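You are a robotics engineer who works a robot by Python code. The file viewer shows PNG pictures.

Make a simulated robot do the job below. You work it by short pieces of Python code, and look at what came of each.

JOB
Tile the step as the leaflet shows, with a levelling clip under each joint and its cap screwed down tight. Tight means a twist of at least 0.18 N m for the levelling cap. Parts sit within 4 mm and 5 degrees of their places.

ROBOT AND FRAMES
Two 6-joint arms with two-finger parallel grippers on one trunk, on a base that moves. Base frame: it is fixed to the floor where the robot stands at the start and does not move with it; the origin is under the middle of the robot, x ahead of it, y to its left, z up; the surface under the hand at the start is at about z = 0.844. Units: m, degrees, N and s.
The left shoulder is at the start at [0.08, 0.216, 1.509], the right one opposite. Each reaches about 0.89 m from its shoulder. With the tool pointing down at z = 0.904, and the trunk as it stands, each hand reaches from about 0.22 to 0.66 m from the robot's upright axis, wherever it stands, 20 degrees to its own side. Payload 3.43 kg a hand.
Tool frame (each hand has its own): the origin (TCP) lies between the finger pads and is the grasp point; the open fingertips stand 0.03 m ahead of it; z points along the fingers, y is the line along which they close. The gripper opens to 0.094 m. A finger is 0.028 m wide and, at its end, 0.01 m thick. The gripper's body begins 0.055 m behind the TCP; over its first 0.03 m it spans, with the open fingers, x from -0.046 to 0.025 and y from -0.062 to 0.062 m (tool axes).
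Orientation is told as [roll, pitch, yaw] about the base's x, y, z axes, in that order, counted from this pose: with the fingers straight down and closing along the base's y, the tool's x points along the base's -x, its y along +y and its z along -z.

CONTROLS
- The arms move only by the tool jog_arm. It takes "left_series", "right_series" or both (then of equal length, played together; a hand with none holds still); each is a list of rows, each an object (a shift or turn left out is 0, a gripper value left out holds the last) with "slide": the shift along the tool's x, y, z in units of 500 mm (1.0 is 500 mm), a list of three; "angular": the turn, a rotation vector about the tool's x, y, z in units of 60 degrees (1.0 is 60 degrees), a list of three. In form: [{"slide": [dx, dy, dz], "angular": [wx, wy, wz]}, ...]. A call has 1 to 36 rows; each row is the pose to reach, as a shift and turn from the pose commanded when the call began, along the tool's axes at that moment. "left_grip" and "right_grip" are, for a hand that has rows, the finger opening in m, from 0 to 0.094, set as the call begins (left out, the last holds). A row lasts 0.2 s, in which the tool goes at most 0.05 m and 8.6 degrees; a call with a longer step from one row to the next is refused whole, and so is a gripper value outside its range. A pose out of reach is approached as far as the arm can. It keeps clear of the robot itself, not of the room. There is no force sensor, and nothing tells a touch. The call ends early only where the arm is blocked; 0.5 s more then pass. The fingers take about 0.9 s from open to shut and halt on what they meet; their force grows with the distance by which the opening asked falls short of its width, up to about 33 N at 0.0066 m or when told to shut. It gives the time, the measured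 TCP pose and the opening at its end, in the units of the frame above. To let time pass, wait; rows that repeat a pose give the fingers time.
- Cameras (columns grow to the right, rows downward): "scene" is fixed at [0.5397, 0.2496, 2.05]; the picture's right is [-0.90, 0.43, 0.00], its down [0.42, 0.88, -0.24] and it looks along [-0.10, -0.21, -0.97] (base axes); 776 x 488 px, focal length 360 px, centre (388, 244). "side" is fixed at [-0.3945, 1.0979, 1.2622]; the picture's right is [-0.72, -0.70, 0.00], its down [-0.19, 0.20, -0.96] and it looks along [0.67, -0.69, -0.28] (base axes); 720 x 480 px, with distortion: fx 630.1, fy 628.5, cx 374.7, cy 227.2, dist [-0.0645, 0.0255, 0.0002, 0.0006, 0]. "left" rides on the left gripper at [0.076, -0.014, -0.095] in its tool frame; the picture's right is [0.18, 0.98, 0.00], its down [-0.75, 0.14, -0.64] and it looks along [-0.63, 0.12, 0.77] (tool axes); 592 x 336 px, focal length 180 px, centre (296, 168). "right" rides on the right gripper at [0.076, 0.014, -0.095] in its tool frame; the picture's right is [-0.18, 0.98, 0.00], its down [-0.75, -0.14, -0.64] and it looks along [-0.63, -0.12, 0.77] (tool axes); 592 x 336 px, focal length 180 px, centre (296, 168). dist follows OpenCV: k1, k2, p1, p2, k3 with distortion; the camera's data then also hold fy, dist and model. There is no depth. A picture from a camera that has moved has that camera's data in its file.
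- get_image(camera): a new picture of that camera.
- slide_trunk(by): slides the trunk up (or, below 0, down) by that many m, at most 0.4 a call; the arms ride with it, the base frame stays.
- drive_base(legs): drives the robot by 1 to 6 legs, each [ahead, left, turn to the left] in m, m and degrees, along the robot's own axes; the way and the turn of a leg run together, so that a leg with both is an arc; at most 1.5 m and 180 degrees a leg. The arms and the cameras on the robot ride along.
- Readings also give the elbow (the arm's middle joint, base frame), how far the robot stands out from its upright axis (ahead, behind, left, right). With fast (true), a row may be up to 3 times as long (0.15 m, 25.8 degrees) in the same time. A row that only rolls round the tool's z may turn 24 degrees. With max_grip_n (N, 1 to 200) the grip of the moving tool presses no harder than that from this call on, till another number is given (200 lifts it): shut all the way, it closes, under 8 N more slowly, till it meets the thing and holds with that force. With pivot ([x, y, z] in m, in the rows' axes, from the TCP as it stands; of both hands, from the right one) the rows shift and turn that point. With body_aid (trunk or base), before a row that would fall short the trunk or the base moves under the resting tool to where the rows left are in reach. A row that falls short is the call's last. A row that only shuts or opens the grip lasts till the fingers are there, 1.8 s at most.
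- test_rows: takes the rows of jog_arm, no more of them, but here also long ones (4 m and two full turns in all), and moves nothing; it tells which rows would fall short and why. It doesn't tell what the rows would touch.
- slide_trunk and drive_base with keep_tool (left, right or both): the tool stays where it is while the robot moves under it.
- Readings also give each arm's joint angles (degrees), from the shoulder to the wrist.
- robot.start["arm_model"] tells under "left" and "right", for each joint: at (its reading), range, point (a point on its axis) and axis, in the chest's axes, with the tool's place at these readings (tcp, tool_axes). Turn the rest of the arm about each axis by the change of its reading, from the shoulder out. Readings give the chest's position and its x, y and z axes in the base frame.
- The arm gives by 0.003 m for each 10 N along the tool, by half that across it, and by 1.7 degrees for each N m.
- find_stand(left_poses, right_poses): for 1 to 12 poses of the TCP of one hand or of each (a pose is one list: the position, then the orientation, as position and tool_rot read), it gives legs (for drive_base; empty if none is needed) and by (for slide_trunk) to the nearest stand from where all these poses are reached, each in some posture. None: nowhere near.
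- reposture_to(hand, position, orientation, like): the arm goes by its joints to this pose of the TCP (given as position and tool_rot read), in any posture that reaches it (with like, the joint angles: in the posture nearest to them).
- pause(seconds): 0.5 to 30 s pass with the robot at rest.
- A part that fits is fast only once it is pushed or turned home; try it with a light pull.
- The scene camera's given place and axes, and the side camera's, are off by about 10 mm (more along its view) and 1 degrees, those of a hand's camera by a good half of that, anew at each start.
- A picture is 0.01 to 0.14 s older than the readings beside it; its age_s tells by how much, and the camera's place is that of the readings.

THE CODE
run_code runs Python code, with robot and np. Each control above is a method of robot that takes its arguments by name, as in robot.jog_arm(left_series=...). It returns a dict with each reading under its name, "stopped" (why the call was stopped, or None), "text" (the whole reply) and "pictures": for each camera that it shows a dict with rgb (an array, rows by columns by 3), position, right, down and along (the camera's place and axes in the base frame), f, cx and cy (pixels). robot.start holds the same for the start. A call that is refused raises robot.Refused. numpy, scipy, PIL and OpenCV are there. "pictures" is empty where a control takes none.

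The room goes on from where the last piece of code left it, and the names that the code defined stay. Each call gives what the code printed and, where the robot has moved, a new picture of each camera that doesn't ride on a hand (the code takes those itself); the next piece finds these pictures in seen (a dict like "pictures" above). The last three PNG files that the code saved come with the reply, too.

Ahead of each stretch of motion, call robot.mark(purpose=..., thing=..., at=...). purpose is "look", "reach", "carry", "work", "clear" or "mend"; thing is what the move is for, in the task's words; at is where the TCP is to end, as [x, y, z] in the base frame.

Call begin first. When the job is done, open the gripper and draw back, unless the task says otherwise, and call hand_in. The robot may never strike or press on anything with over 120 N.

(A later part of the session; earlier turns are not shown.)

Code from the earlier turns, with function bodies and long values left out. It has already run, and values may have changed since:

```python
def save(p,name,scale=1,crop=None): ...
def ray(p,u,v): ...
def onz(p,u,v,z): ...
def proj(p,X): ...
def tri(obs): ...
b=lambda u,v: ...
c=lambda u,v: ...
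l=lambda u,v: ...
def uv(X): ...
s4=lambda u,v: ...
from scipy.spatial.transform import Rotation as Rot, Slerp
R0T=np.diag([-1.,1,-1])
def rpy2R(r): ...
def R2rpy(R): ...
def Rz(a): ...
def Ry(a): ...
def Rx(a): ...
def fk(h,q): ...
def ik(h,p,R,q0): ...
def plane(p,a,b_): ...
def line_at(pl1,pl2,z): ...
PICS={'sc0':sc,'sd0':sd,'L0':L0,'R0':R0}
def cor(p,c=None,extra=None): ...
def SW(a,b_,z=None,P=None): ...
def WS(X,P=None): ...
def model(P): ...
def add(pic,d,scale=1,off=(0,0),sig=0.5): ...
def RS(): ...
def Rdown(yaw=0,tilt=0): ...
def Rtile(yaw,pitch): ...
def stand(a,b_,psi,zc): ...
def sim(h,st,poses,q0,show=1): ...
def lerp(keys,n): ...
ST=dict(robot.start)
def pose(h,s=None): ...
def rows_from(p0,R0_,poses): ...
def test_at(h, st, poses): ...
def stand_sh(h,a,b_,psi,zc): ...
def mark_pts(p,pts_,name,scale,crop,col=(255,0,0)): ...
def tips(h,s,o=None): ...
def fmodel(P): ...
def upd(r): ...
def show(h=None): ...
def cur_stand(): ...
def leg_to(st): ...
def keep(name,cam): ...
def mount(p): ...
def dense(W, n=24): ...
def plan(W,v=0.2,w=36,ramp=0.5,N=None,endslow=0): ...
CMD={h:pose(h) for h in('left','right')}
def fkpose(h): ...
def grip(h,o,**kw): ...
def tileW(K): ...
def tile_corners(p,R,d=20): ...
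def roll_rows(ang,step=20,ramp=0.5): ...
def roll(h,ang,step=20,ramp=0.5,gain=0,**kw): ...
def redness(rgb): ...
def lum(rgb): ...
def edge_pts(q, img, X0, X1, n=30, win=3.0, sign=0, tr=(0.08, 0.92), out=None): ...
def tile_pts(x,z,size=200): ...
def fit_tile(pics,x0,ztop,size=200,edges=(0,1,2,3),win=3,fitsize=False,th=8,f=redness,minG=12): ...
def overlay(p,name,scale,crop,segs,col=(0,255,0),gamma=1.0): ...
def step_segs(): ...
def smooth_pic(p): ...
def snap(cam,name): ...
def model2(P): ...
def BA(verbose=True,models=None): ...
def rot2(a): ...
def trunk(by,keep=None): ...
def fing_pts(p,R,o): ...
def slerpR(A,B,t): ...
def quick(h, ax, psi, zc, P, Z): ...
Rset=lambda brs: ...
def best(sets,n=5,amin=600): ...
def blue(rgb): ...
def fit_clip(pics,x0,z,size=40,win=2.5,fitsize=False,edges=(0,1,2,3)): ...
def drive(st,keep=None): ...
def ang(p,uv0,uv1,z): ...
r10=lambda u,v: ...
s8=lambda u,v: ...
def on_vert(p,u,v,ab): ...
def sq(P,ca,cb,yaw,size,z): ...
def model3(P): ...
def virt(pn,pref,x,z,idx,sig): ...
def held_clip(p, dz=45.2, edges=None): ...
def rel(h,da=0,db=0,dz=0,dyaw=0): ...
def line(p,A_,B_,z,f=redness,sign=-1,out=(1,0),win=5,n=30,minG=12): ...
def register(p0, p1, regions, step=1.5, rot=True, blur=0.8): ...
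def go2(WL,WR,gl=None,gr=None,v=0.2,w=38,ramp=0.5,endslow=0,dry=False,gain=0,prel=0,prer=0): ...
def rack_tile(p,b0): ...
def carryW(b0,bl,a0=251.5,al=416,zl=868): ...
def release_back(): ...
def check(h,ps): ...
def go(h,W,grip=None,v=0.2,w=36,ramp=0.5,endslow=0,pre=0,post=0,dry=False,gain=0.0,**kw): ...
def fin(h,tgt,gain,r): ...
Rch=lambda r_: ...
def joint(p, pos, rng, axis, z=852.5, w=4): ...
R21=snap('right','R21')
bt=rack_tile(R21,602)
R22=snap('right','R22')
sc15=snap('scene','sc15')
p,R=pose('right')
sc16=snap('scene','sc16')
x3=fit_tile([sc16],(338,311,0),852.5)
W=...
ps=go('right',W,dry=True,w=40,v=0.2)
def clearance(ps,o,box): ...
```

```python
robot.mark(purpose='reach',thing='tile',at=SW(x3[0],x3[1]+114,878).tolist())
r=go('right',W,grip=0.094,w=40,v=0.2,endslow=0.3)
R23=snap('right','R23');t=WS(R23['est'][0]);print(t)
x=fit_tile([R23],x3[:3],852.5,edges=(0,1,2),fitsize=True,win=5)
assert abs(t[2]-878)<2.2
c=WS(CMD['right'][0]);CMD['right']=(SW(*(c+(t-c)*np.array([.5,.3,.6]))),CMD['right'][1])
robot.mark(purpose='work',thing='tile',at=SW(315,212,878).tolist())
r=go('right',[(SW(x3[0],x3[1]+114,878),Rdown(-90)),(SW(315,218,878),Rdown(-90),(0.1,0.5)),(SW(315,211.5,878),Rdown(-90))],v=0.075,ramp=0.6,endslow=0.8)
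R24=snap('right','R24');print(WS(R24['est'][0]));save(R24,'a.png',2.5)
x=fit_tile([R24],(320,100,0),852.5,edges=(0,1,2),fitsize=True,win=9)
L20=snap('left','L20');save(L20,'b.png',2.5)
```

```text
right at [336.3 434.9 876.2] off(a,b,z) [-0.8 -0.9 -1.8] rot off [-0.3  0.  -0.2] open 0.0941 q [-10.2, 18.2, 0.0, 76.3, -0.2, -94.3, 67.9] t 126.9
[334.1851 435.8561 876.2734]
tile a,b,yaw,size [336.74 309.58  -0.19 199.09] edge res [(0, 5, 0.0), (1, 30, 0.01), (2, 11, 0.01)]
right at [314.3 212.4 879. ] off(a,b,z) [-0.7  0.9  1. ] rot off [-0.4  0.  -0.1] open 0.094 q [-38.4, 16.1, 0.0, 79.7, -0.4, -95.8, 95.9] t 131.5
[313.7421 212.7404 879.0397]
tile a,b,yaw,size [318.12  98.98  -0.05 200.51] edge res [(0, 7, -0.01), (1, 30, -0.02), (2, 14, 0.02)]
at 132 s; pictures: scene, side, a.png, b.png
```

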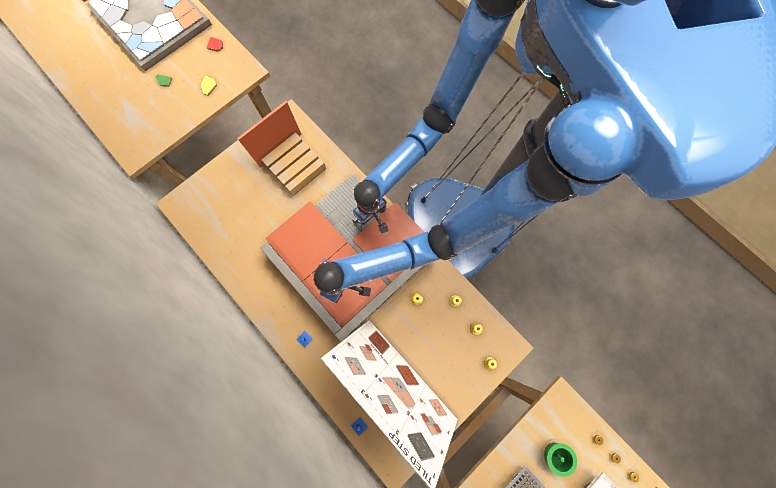

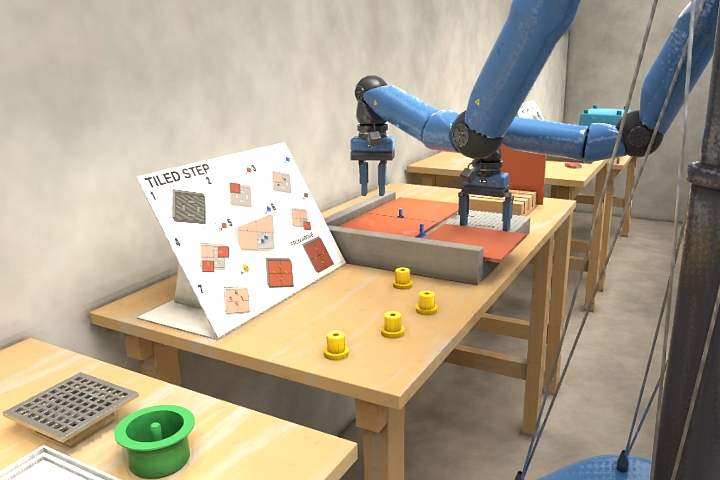

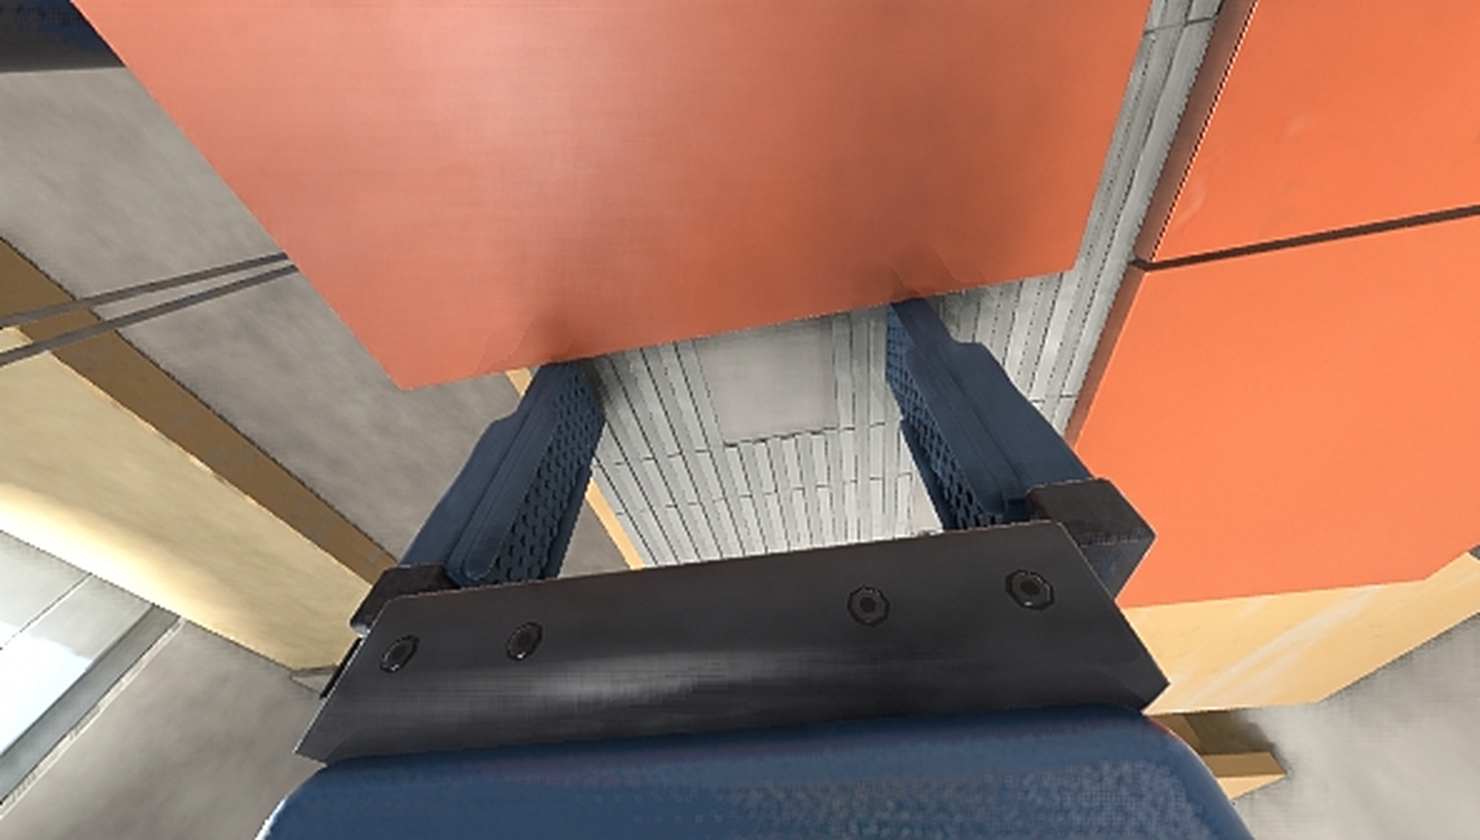

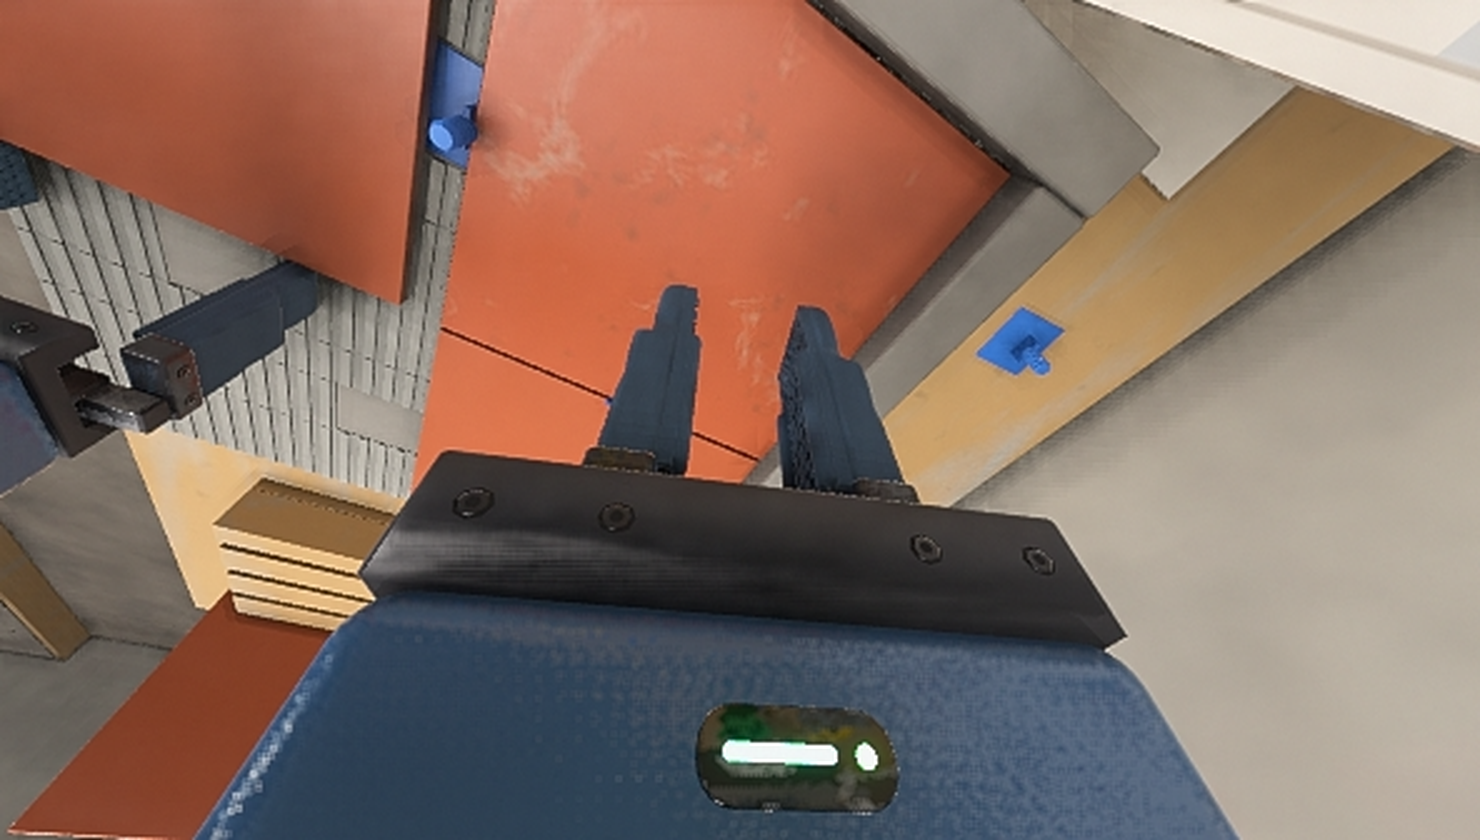

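```python
a0,b0,z0=WS(CMD['right'][0])
W=[(SW(a0+3,b0+7,903),Rdown(-90),(0.4,0.2)),(SW(452,112,903),Rdown(-90),(0.25,0.5)),(SW(449,100,873),Rdown(-90))]
ps=go('right',W,dry=True,v=0.15);sim('right',cur_stand(),ps,ST['right_joint angles'],2)
print(clearance(ps,0.094,((218,0,844),(418,199,853)))[:5],clearance(ps,0.02,((218,0,844),(418,199,853))))
print(robot.test_rows(right_series=rows_from(*CMD['right'],ps+[(SW(420,100,873),Rdown(-90))]))['text'])
```

```text
10 rows every row is in reach
0 [315. 212. 881.] [-38.  16.  80.  -0. -96.  96.] err 0.0 elb [ 0.19 -0.13  1.09] wr [0.44 0.07 1.09]
2 [342. 199. 903.] [ -40.   12.   90.   -0. -102.   98.] err 0.0 elb [ 0.16 -0.14  1.08] wr [0.41 0.06 1.11]
4 [387. 163. 903.] [ -46.    6.   97.   -0. -103.  104.] err 0.0 elb [ 0.13 -0.16  1.07] wr [0.35 0.07 1.11]
6 [432. 128. 902.] [ -54.    1.  103.   -0. -104.  111.] err 0.0 elb [ 0.11 -0.18  1.07] wr [0.29 0.07 1.11]
8 [449. 101. 876.] [ -59.   -0.  100.   -0. -100.  116.] err 0.0 elb [ 0.1  -0.18  1.06] wr [0.26 0.09 1.08]
9 [449. 100. 873.] [-59.  -0.  99.  -0. -99. 116.] err 0.0 elb [ 0.1  -0.18  1.06] wr [0.26 0.09 1.08]
[0, 15, 19, 20, 20] [0, 15, 19, 20, 20, 20, 19, 15, 11, 11]
right hand would fall short: row 11 (row 11: the arm would meet the robot's body; short by 0.023 m and 0.0 degrees; another posture of the arm reaches the last pose; with body_aid the robot looks for a place from which the rows are in reach)
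at 132 s; pictures: scene, side
```

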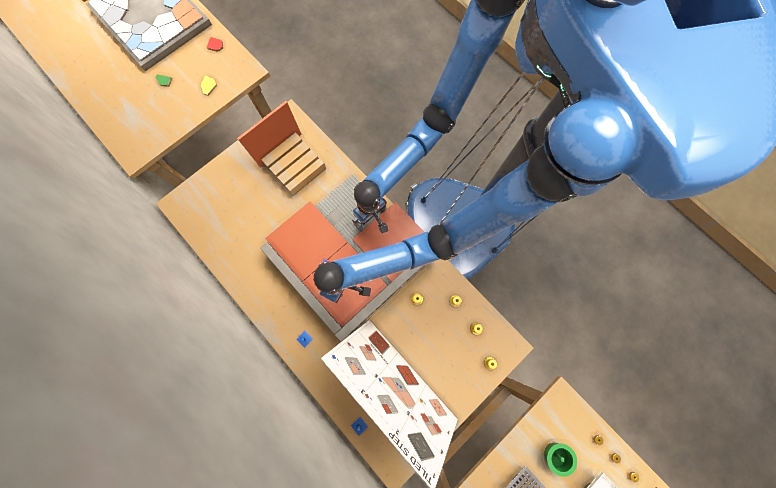

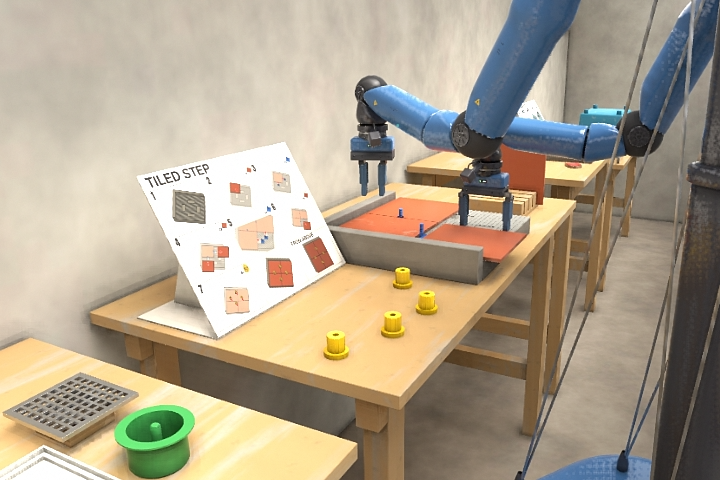

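```python
show()
```

```text
left [ 84.   84.6 963.7] rpy(step) [ -0.1   0.1 -69.8] open 0.03 q [9.6, 23.3, 0.0, 84.4, 0.0, -107.9, -46.9]
right [314.3 212.4 879. ] rpy(step) [ -0.   -0.4 -90.1] open 0.094 q [-38.4, 16.1, 0.0, 79.7, -0.4, -95.8, 95.9]
chest [ 719.5   33.  1426.5] psi -32.6 t 131.5
at 132 s; pictures: none, as the robot has not moved
```

```python
ps=snap('scene','s_now');pd=snap('side','d_now');pr=snap('right','r_now')
save(ps,'a.png',2);save(pd,'b.png',2);save(pr,'c.png',2)
```

```text
at 132 s; pictures: a.png, b.png, c.png
```

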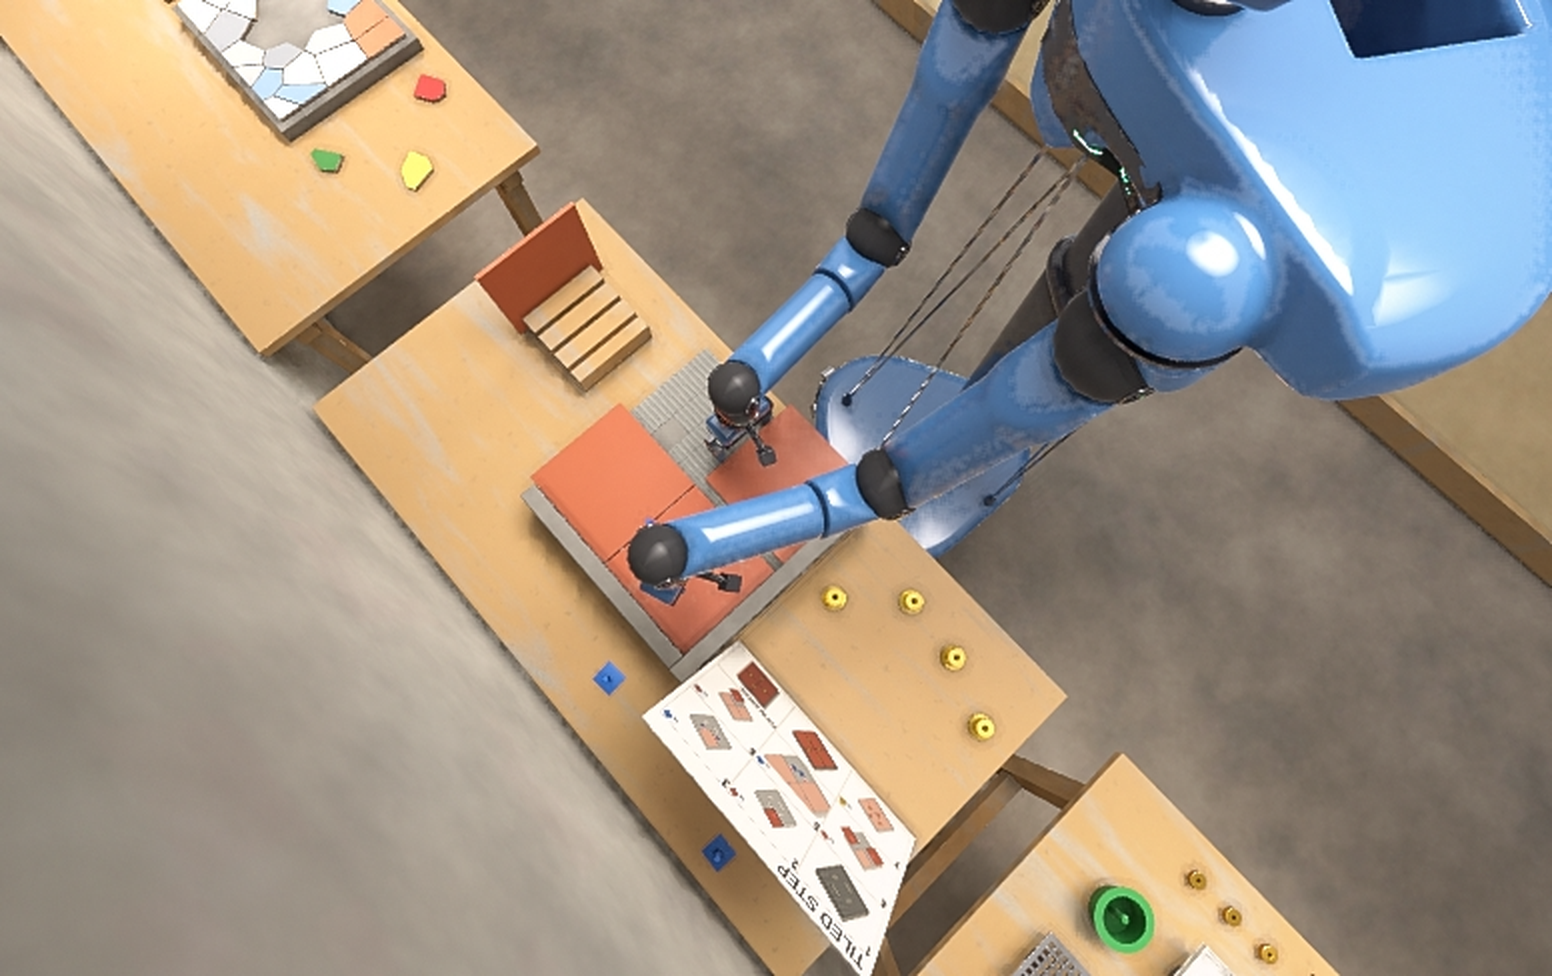

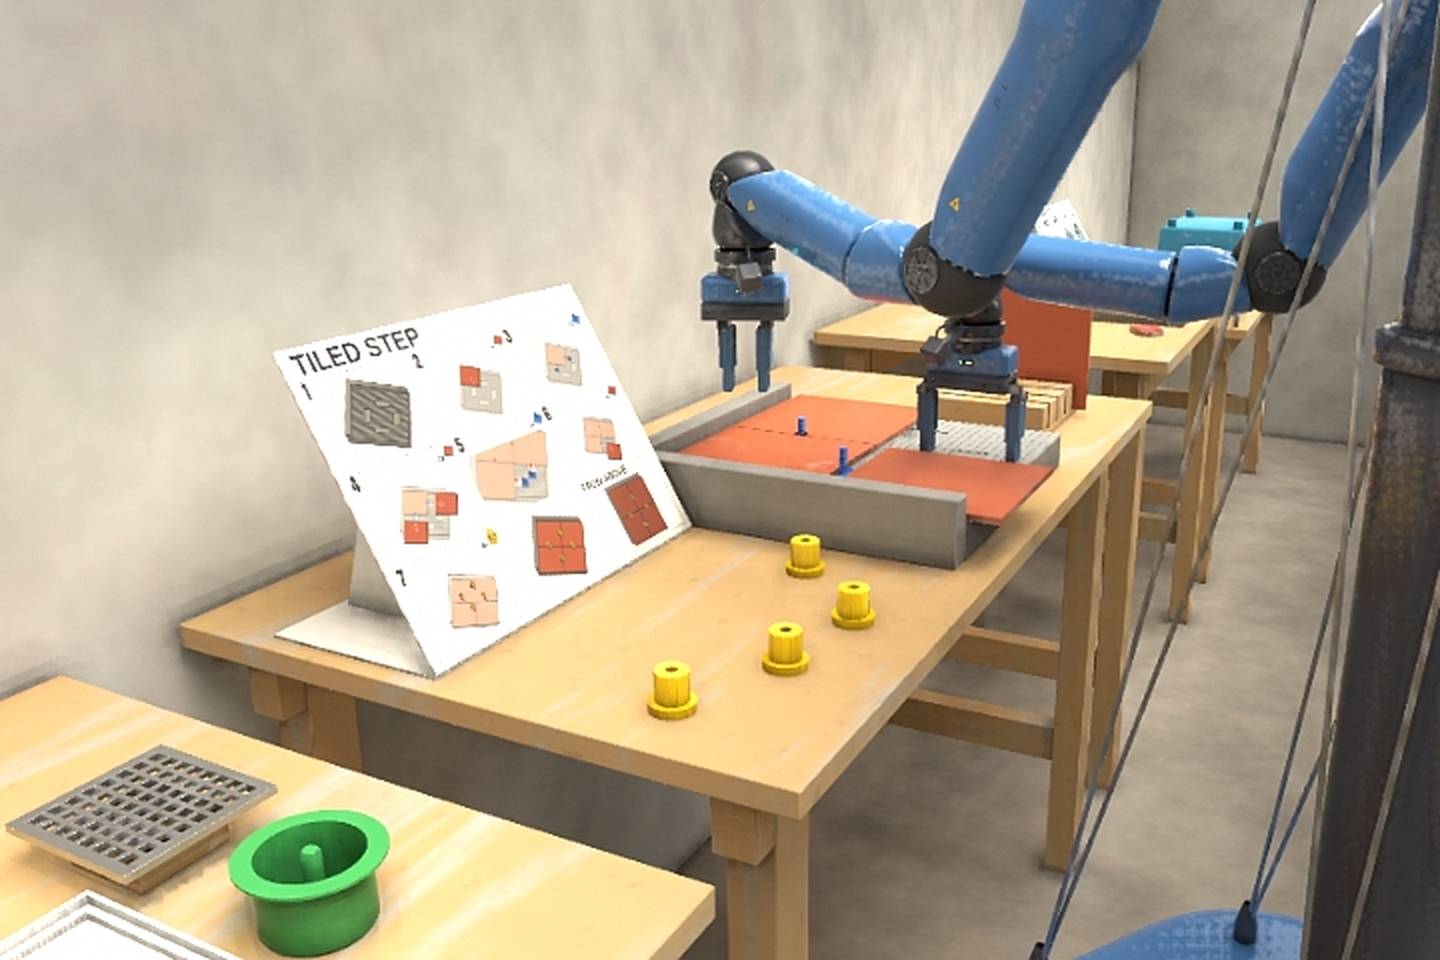

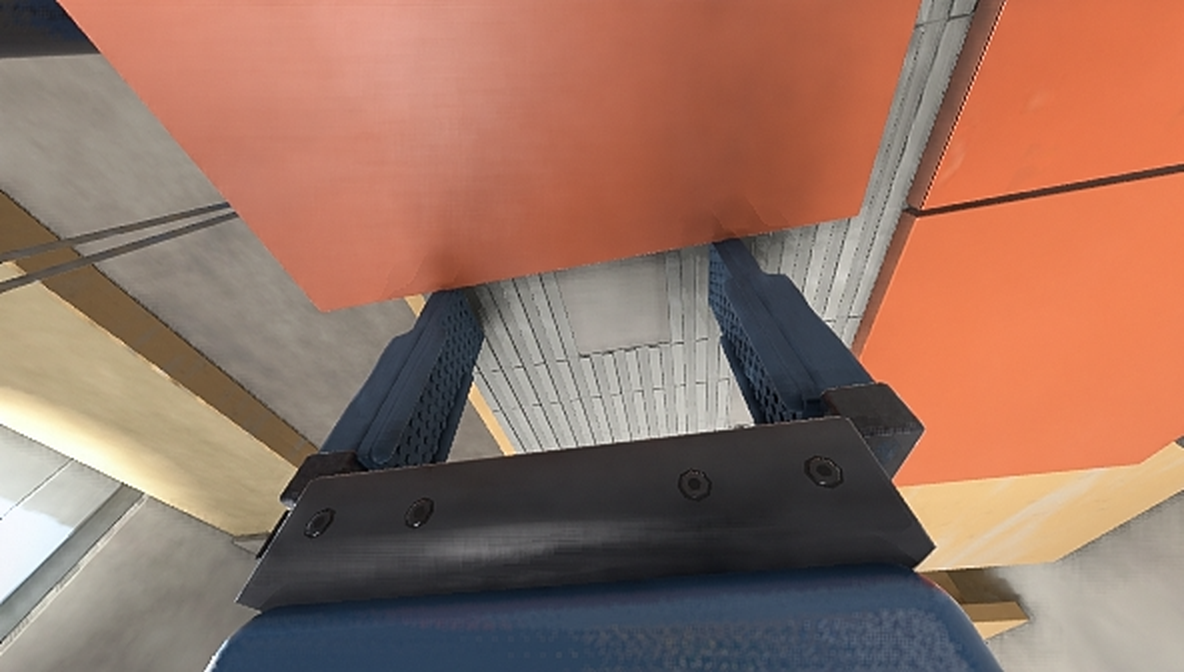

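```python
def Rlean(yaw,th): return RS()@Rx(th)@Rz(yaw)@R0T
t=WS(CMD['right'][0]);print(t)
for th in (8,12,16):
    W=[(SW(t[0]+3,t[1]+7,903),Rdown(-90),(0.4,0.2)),(SW(452,115,903),Rlean(-90,th),(0.25,0.5)),(SW(449,101,870),Rlean(-90,th),(0.3,0.3)),(SW(419,101,870),Rlean(-90,th))]
    ps=go('right',W,dry=True)
print([ (WS(p).round().tolist()) for p,R in ps])
```

```text
[315.  211.5 878. ]
9 rows every row is in reach
9 rows every row is in reach
9 rows every row is in reach
[[316.0, 213.0, 882.0], [325.0, 212.0, 901.0], [355.0, 190.0, 903.0], [384.0, 167.0, 903.0], [414.0, 144.0, 903.0], [442.0, 121.0, 899.0], [447.0, 102.0, 872.0], [424.0, 101.0, 870.0], [419.0, 101.0, 870.0]]
at 132 s; pictures: scene, side
```

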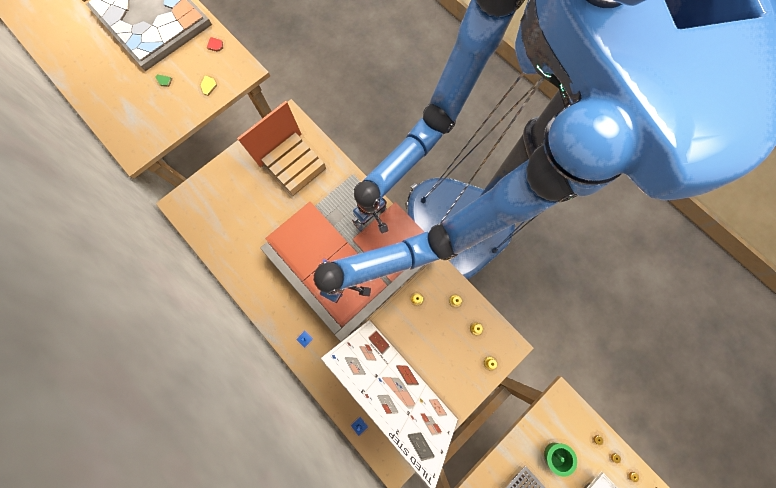

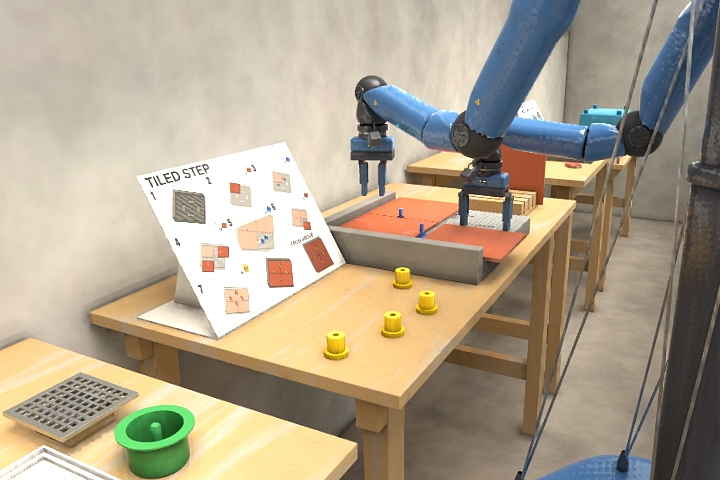

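```python
t=WS(CMD['right'][0]);th=8
robot.mark(purpose='reach',thing='tile',at=SW(446,101,870).tolist())
W=[(SW(t[0]+3,t[1]+8,905),Rdown(-90),(0.4,0.2)),(SW(452,115,905),Rlean(-90,th),(0.25,0.5)),(SW(446,101,870),Rlean(-90,th))]
r=go('right',W,grip=0.02,v=0.17)
print(r['stopped']);show()
pr=snap('right','r_push0');save(pr,'a.png',2)
robot.mark(purpose='work',thing='tile',at=SW(421.5,101,870).tolist())
r=go('right',[(SW(421.5,101,870),Rlean(-90,th))],v=0.06,endslow=0.4)
print(r['stopped']);show()
pr=snap('right','r_push1');save(pr,'b.png',2)
pl=snap('left','l_push1');save(pl,'c.png',2)
```

```text
right at [444.2  99.3 870.6] off(a,b,z) [-1.8 -1.7  0.6] rot off [ 0.1  -0.1  -0.01] open 0.0199 q [-54.2, -1.4, 0.0, 99.8, 7.5, -95.2, 112.6] t 133.8
None
left [ 84.4  85.2 964.4] rpy(step) [ -0.1   0.1 -69.8] open 0.03 q [9.6, 23.3, 0.0, 84.4, 0.0, -107.9, -46.9]
right [444.2  99.3 870.6] rpy(step) [  0.1   8.1 -90. ] open 0.0199 q [-54.2, -1.4, 0.0, 99.8, 7.5, -95.2, 112.6]
chest [ 719.1   32.7 1425.5] psi -32.6 t 133.8
right at [421.9  99.6 870. ] off(a,b,z) [ 0.4 -1.4  0. ] rot off [0.1 0.  0. ] open 0.0194 q [-52.8, 2.0, 0.0, 96.0, 7.6, -95.2, 111.2] t 135.2
None
left [ 84.6  85.  964.3] rpy(step) [ -0.1   0.  -69.8] open 0.03 q [9.6, 23.3, 0.0, 84.4, 0.0, -107.9, -46.9]
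right [421.9  99.6 870. ] rpy(step) [  0.    8.1 -90. ] open 0.0194 q [-52.8, 2.0, 0.0, 96.0, 7.6, -95.2, 111.2]
chest [ 720.8   31.9 1426.3] psi -32.6 t 135.2
at 135 s; pictures: scene, side, a.png, b.png, c.png
```

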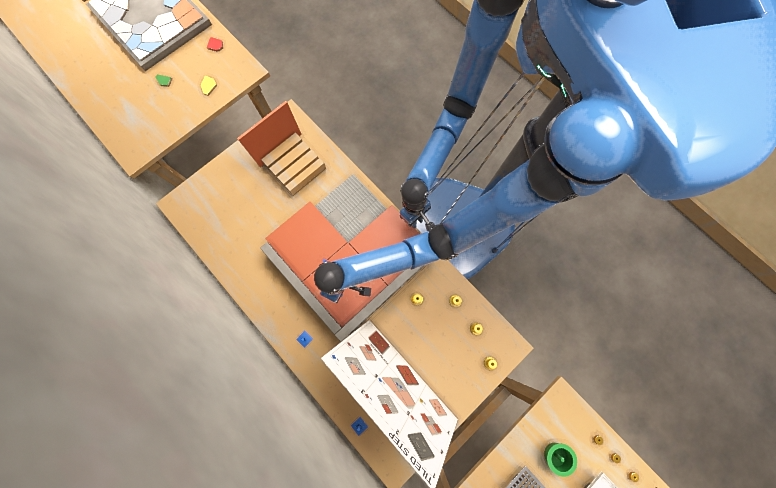

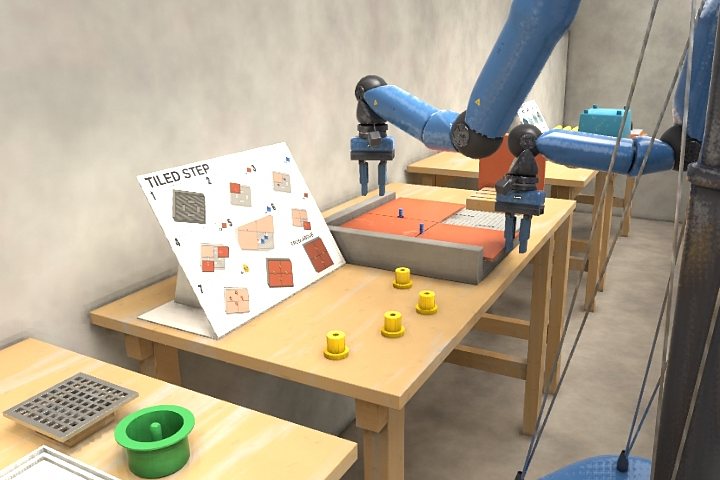

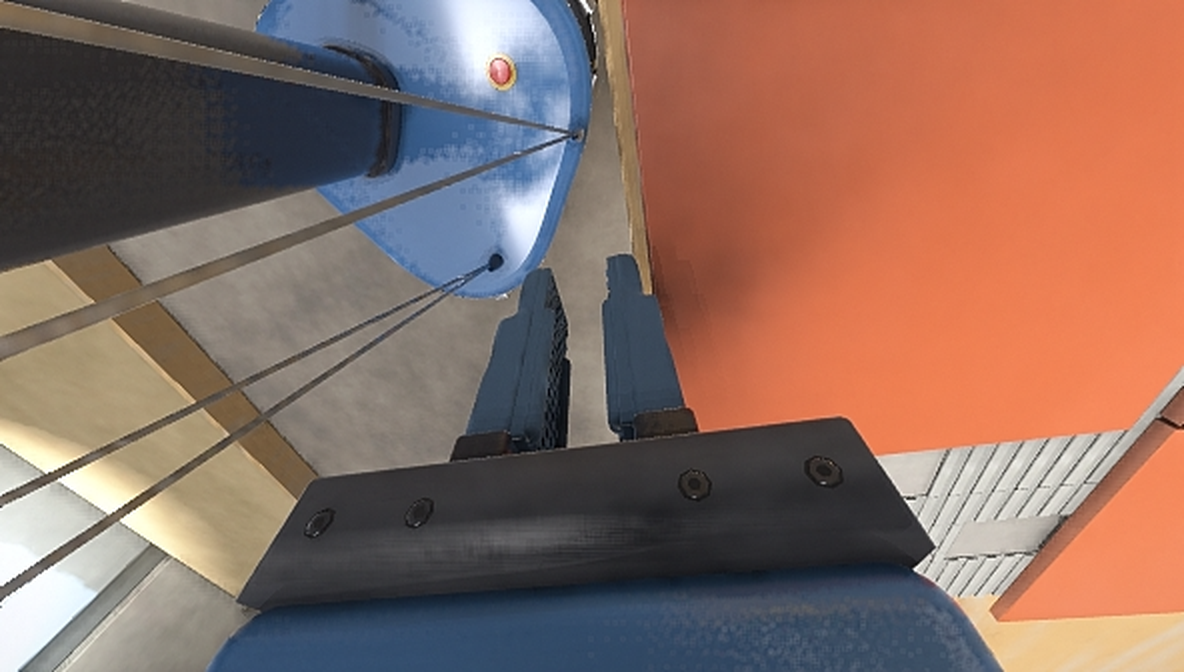

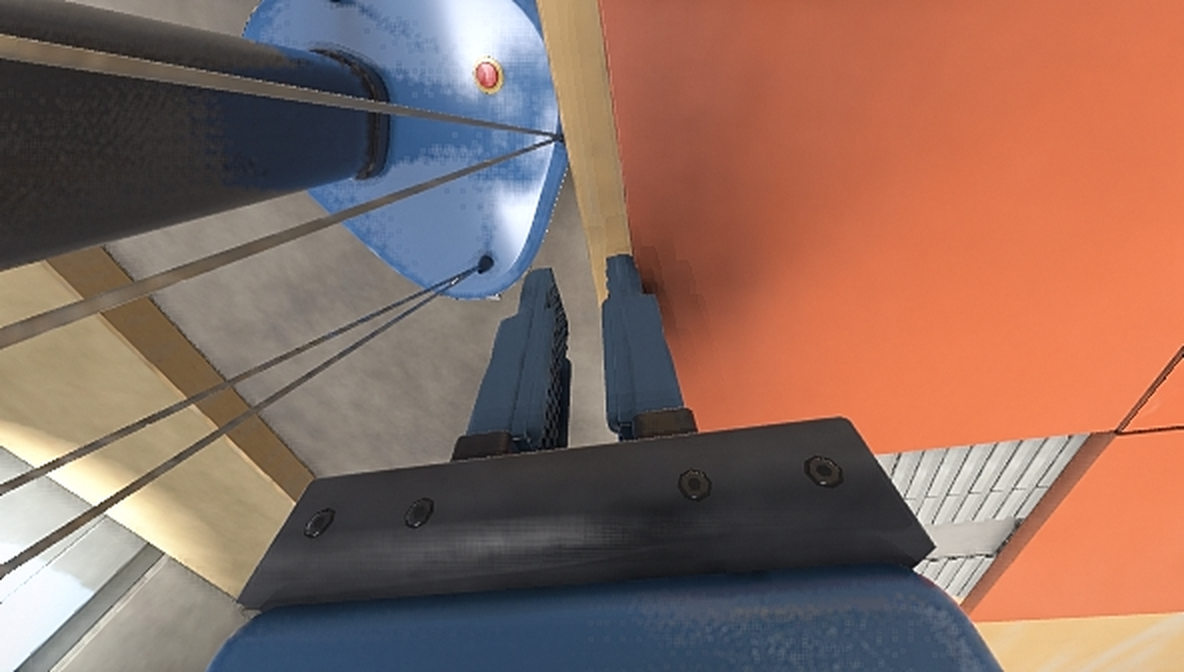

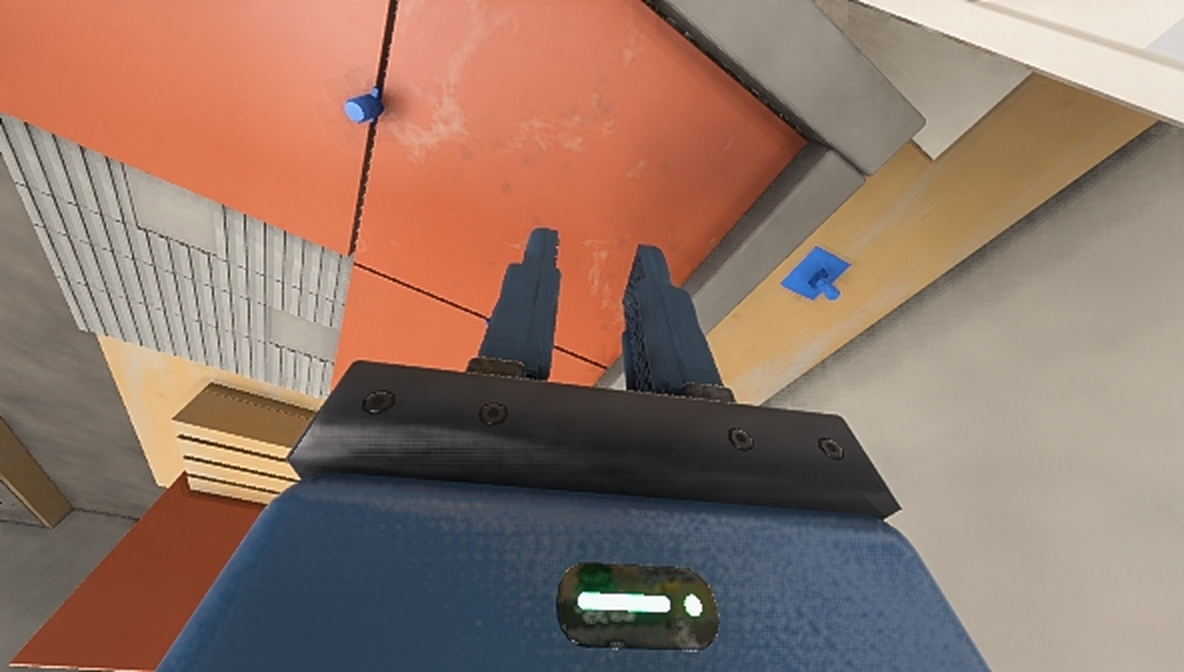

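```python
pl=PICS['l_push1'];pr=PICS['r_push1']
try:
    joint(pl,(199.6,202.8),(120,190),'a',w=3)
    joint(pl,(199.6,202.8),(50,85),'a',w=3)
except Exception as e: print(e)
line(pl,(215,199.5),(360,199.5),852.5,out=(0,1),win=4)
line(pl,(199.8,215),(199.8,330),852.5,out=(1,0),win=4)
line(pr,(402.6,30),(402.6,85),852.5,out=(1,0),win=4)
save(pl,'a.png',5,crop=(130,0,260,170))
overlay(pl,'b.png',4,(0,30,260,230),step_segs())
save(pl,'c.png',10,crop=(380,110,440,165))
```

```text
line a =200.01 at 155 slope 0.02 deg n=30 sd 0.18
 line a =203.11 at 155 slope 0.07 deg n=30 sd 0.08
 joint 3.10
 line a =199.91 at 71 slope 0.02 deg n=24 sd 0.09
 line a =203.05 at 72 slope -0.06 deg n=22 sd 0.04
 joint 3.13
 line b =201.52 at 288 slope 0.05 deg n=30 sd 0.11
 line a =200.38 at 273 slope 0.28 deg n=30 sd 0.15
 line a =400.91 at 55 slope 0.06 deg n=27 sd 0.13
at 135 s; pictures: a.png, b.png, c.png
```

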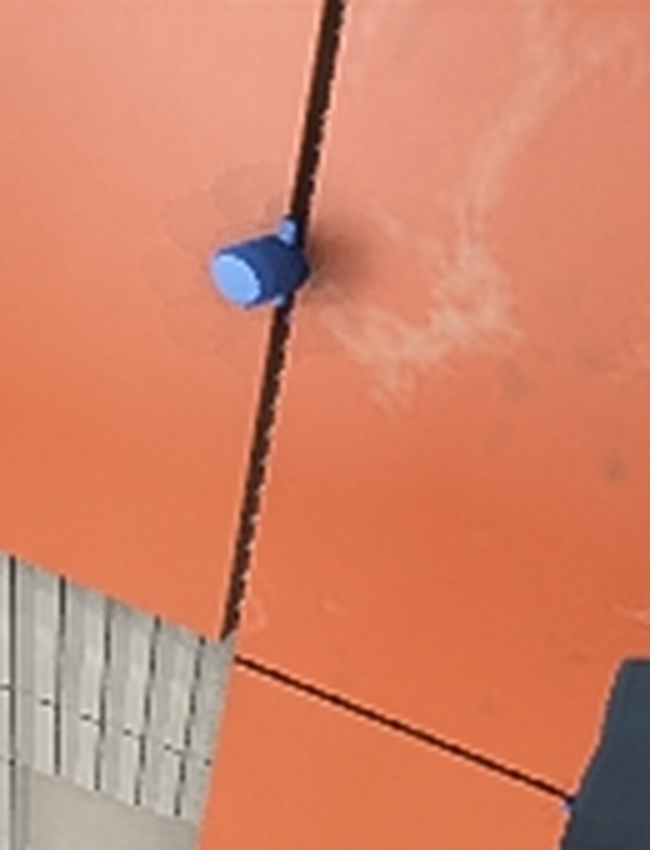

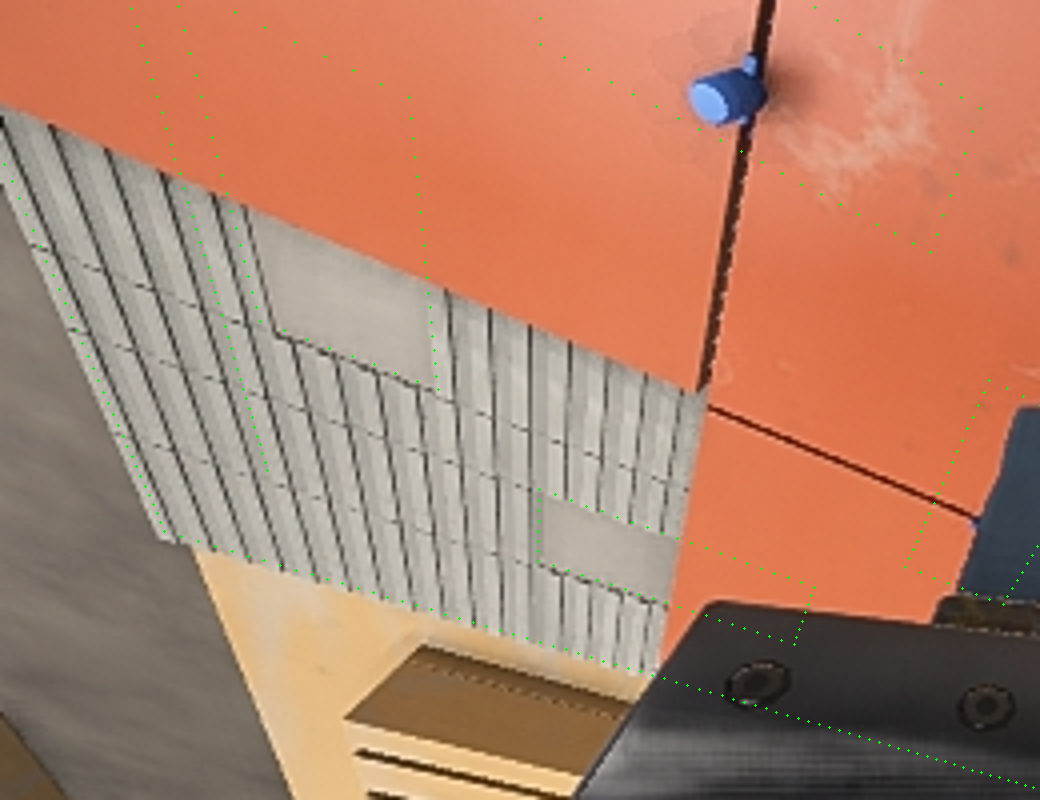

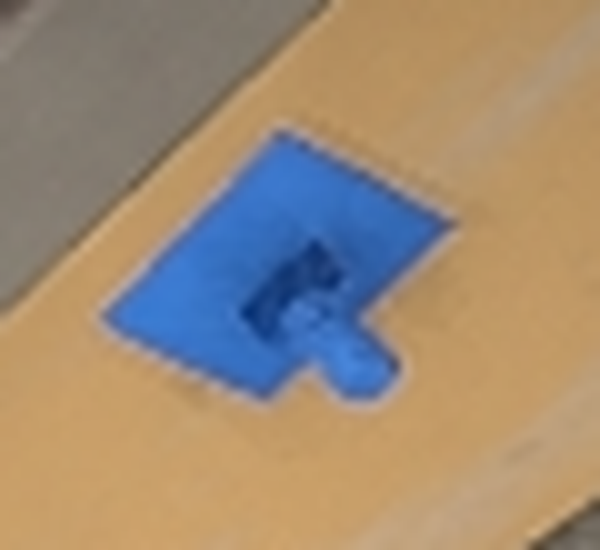

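```python
pd=PICS['d_now'];ps=PICS['s_now'];pl=PICS['l_push1']
save(pd,'a.png',6,crop=(80,130,300,350))
save(ps,'b.png',6,crop=(280,310,470,488))
save(pl,'c.png',4,crop=(380,0,592,220))
q=cor(pd)
for nm,uv in dict(gusset_bottom=(350/2,606/2),plate_corner=(274/2,634/2),leaf_corner=(437/2,677/2),table_far_left=(181/2,624/2),table_near_left=(800/2,793/2)).items():
    print(nm,WS(onz(q,*uv,0.802)).round(1))
q=cor(pl)
for nm,uv in dict(plate_corner=(932/2,158/2),plate2=(1030/2,75/2),wall1=(1165/2,125/2),wall2=(765/2,402/2)).items():
    print(nm,WS(onz(q,*uv,0.801)).round(1))
x=fit_clip([pl],(-122,62,4.7),801.7,win=4)
```

```text
gusset_bottom [-103.7 -372.5  802. ]
plate_corner [-118.1 -453.1  802. ]
leaf_corner [  74.7 -453.5  802. ]
table_far_left [-214.7 -477.   802. ]
table_near_left [ 422.4 -481.5  802. ]
plate_corner [-110.7  -38.3  801. ]
plate2 [-113.3  -93.2  801. ]
wall1 [-219.5 -125.4  801. ]
wall2 [-216.1  202.6  801. ]
tile a,b,yaw,size [-120.34   62.39    5.36   40.  ] edge res [(0, 22, 0.65), (1, 30, 0.01), (2, 30, 0.34), (3, 30, -0.0)]
at 135 s; pictures: a.png, b.png, c.png
```

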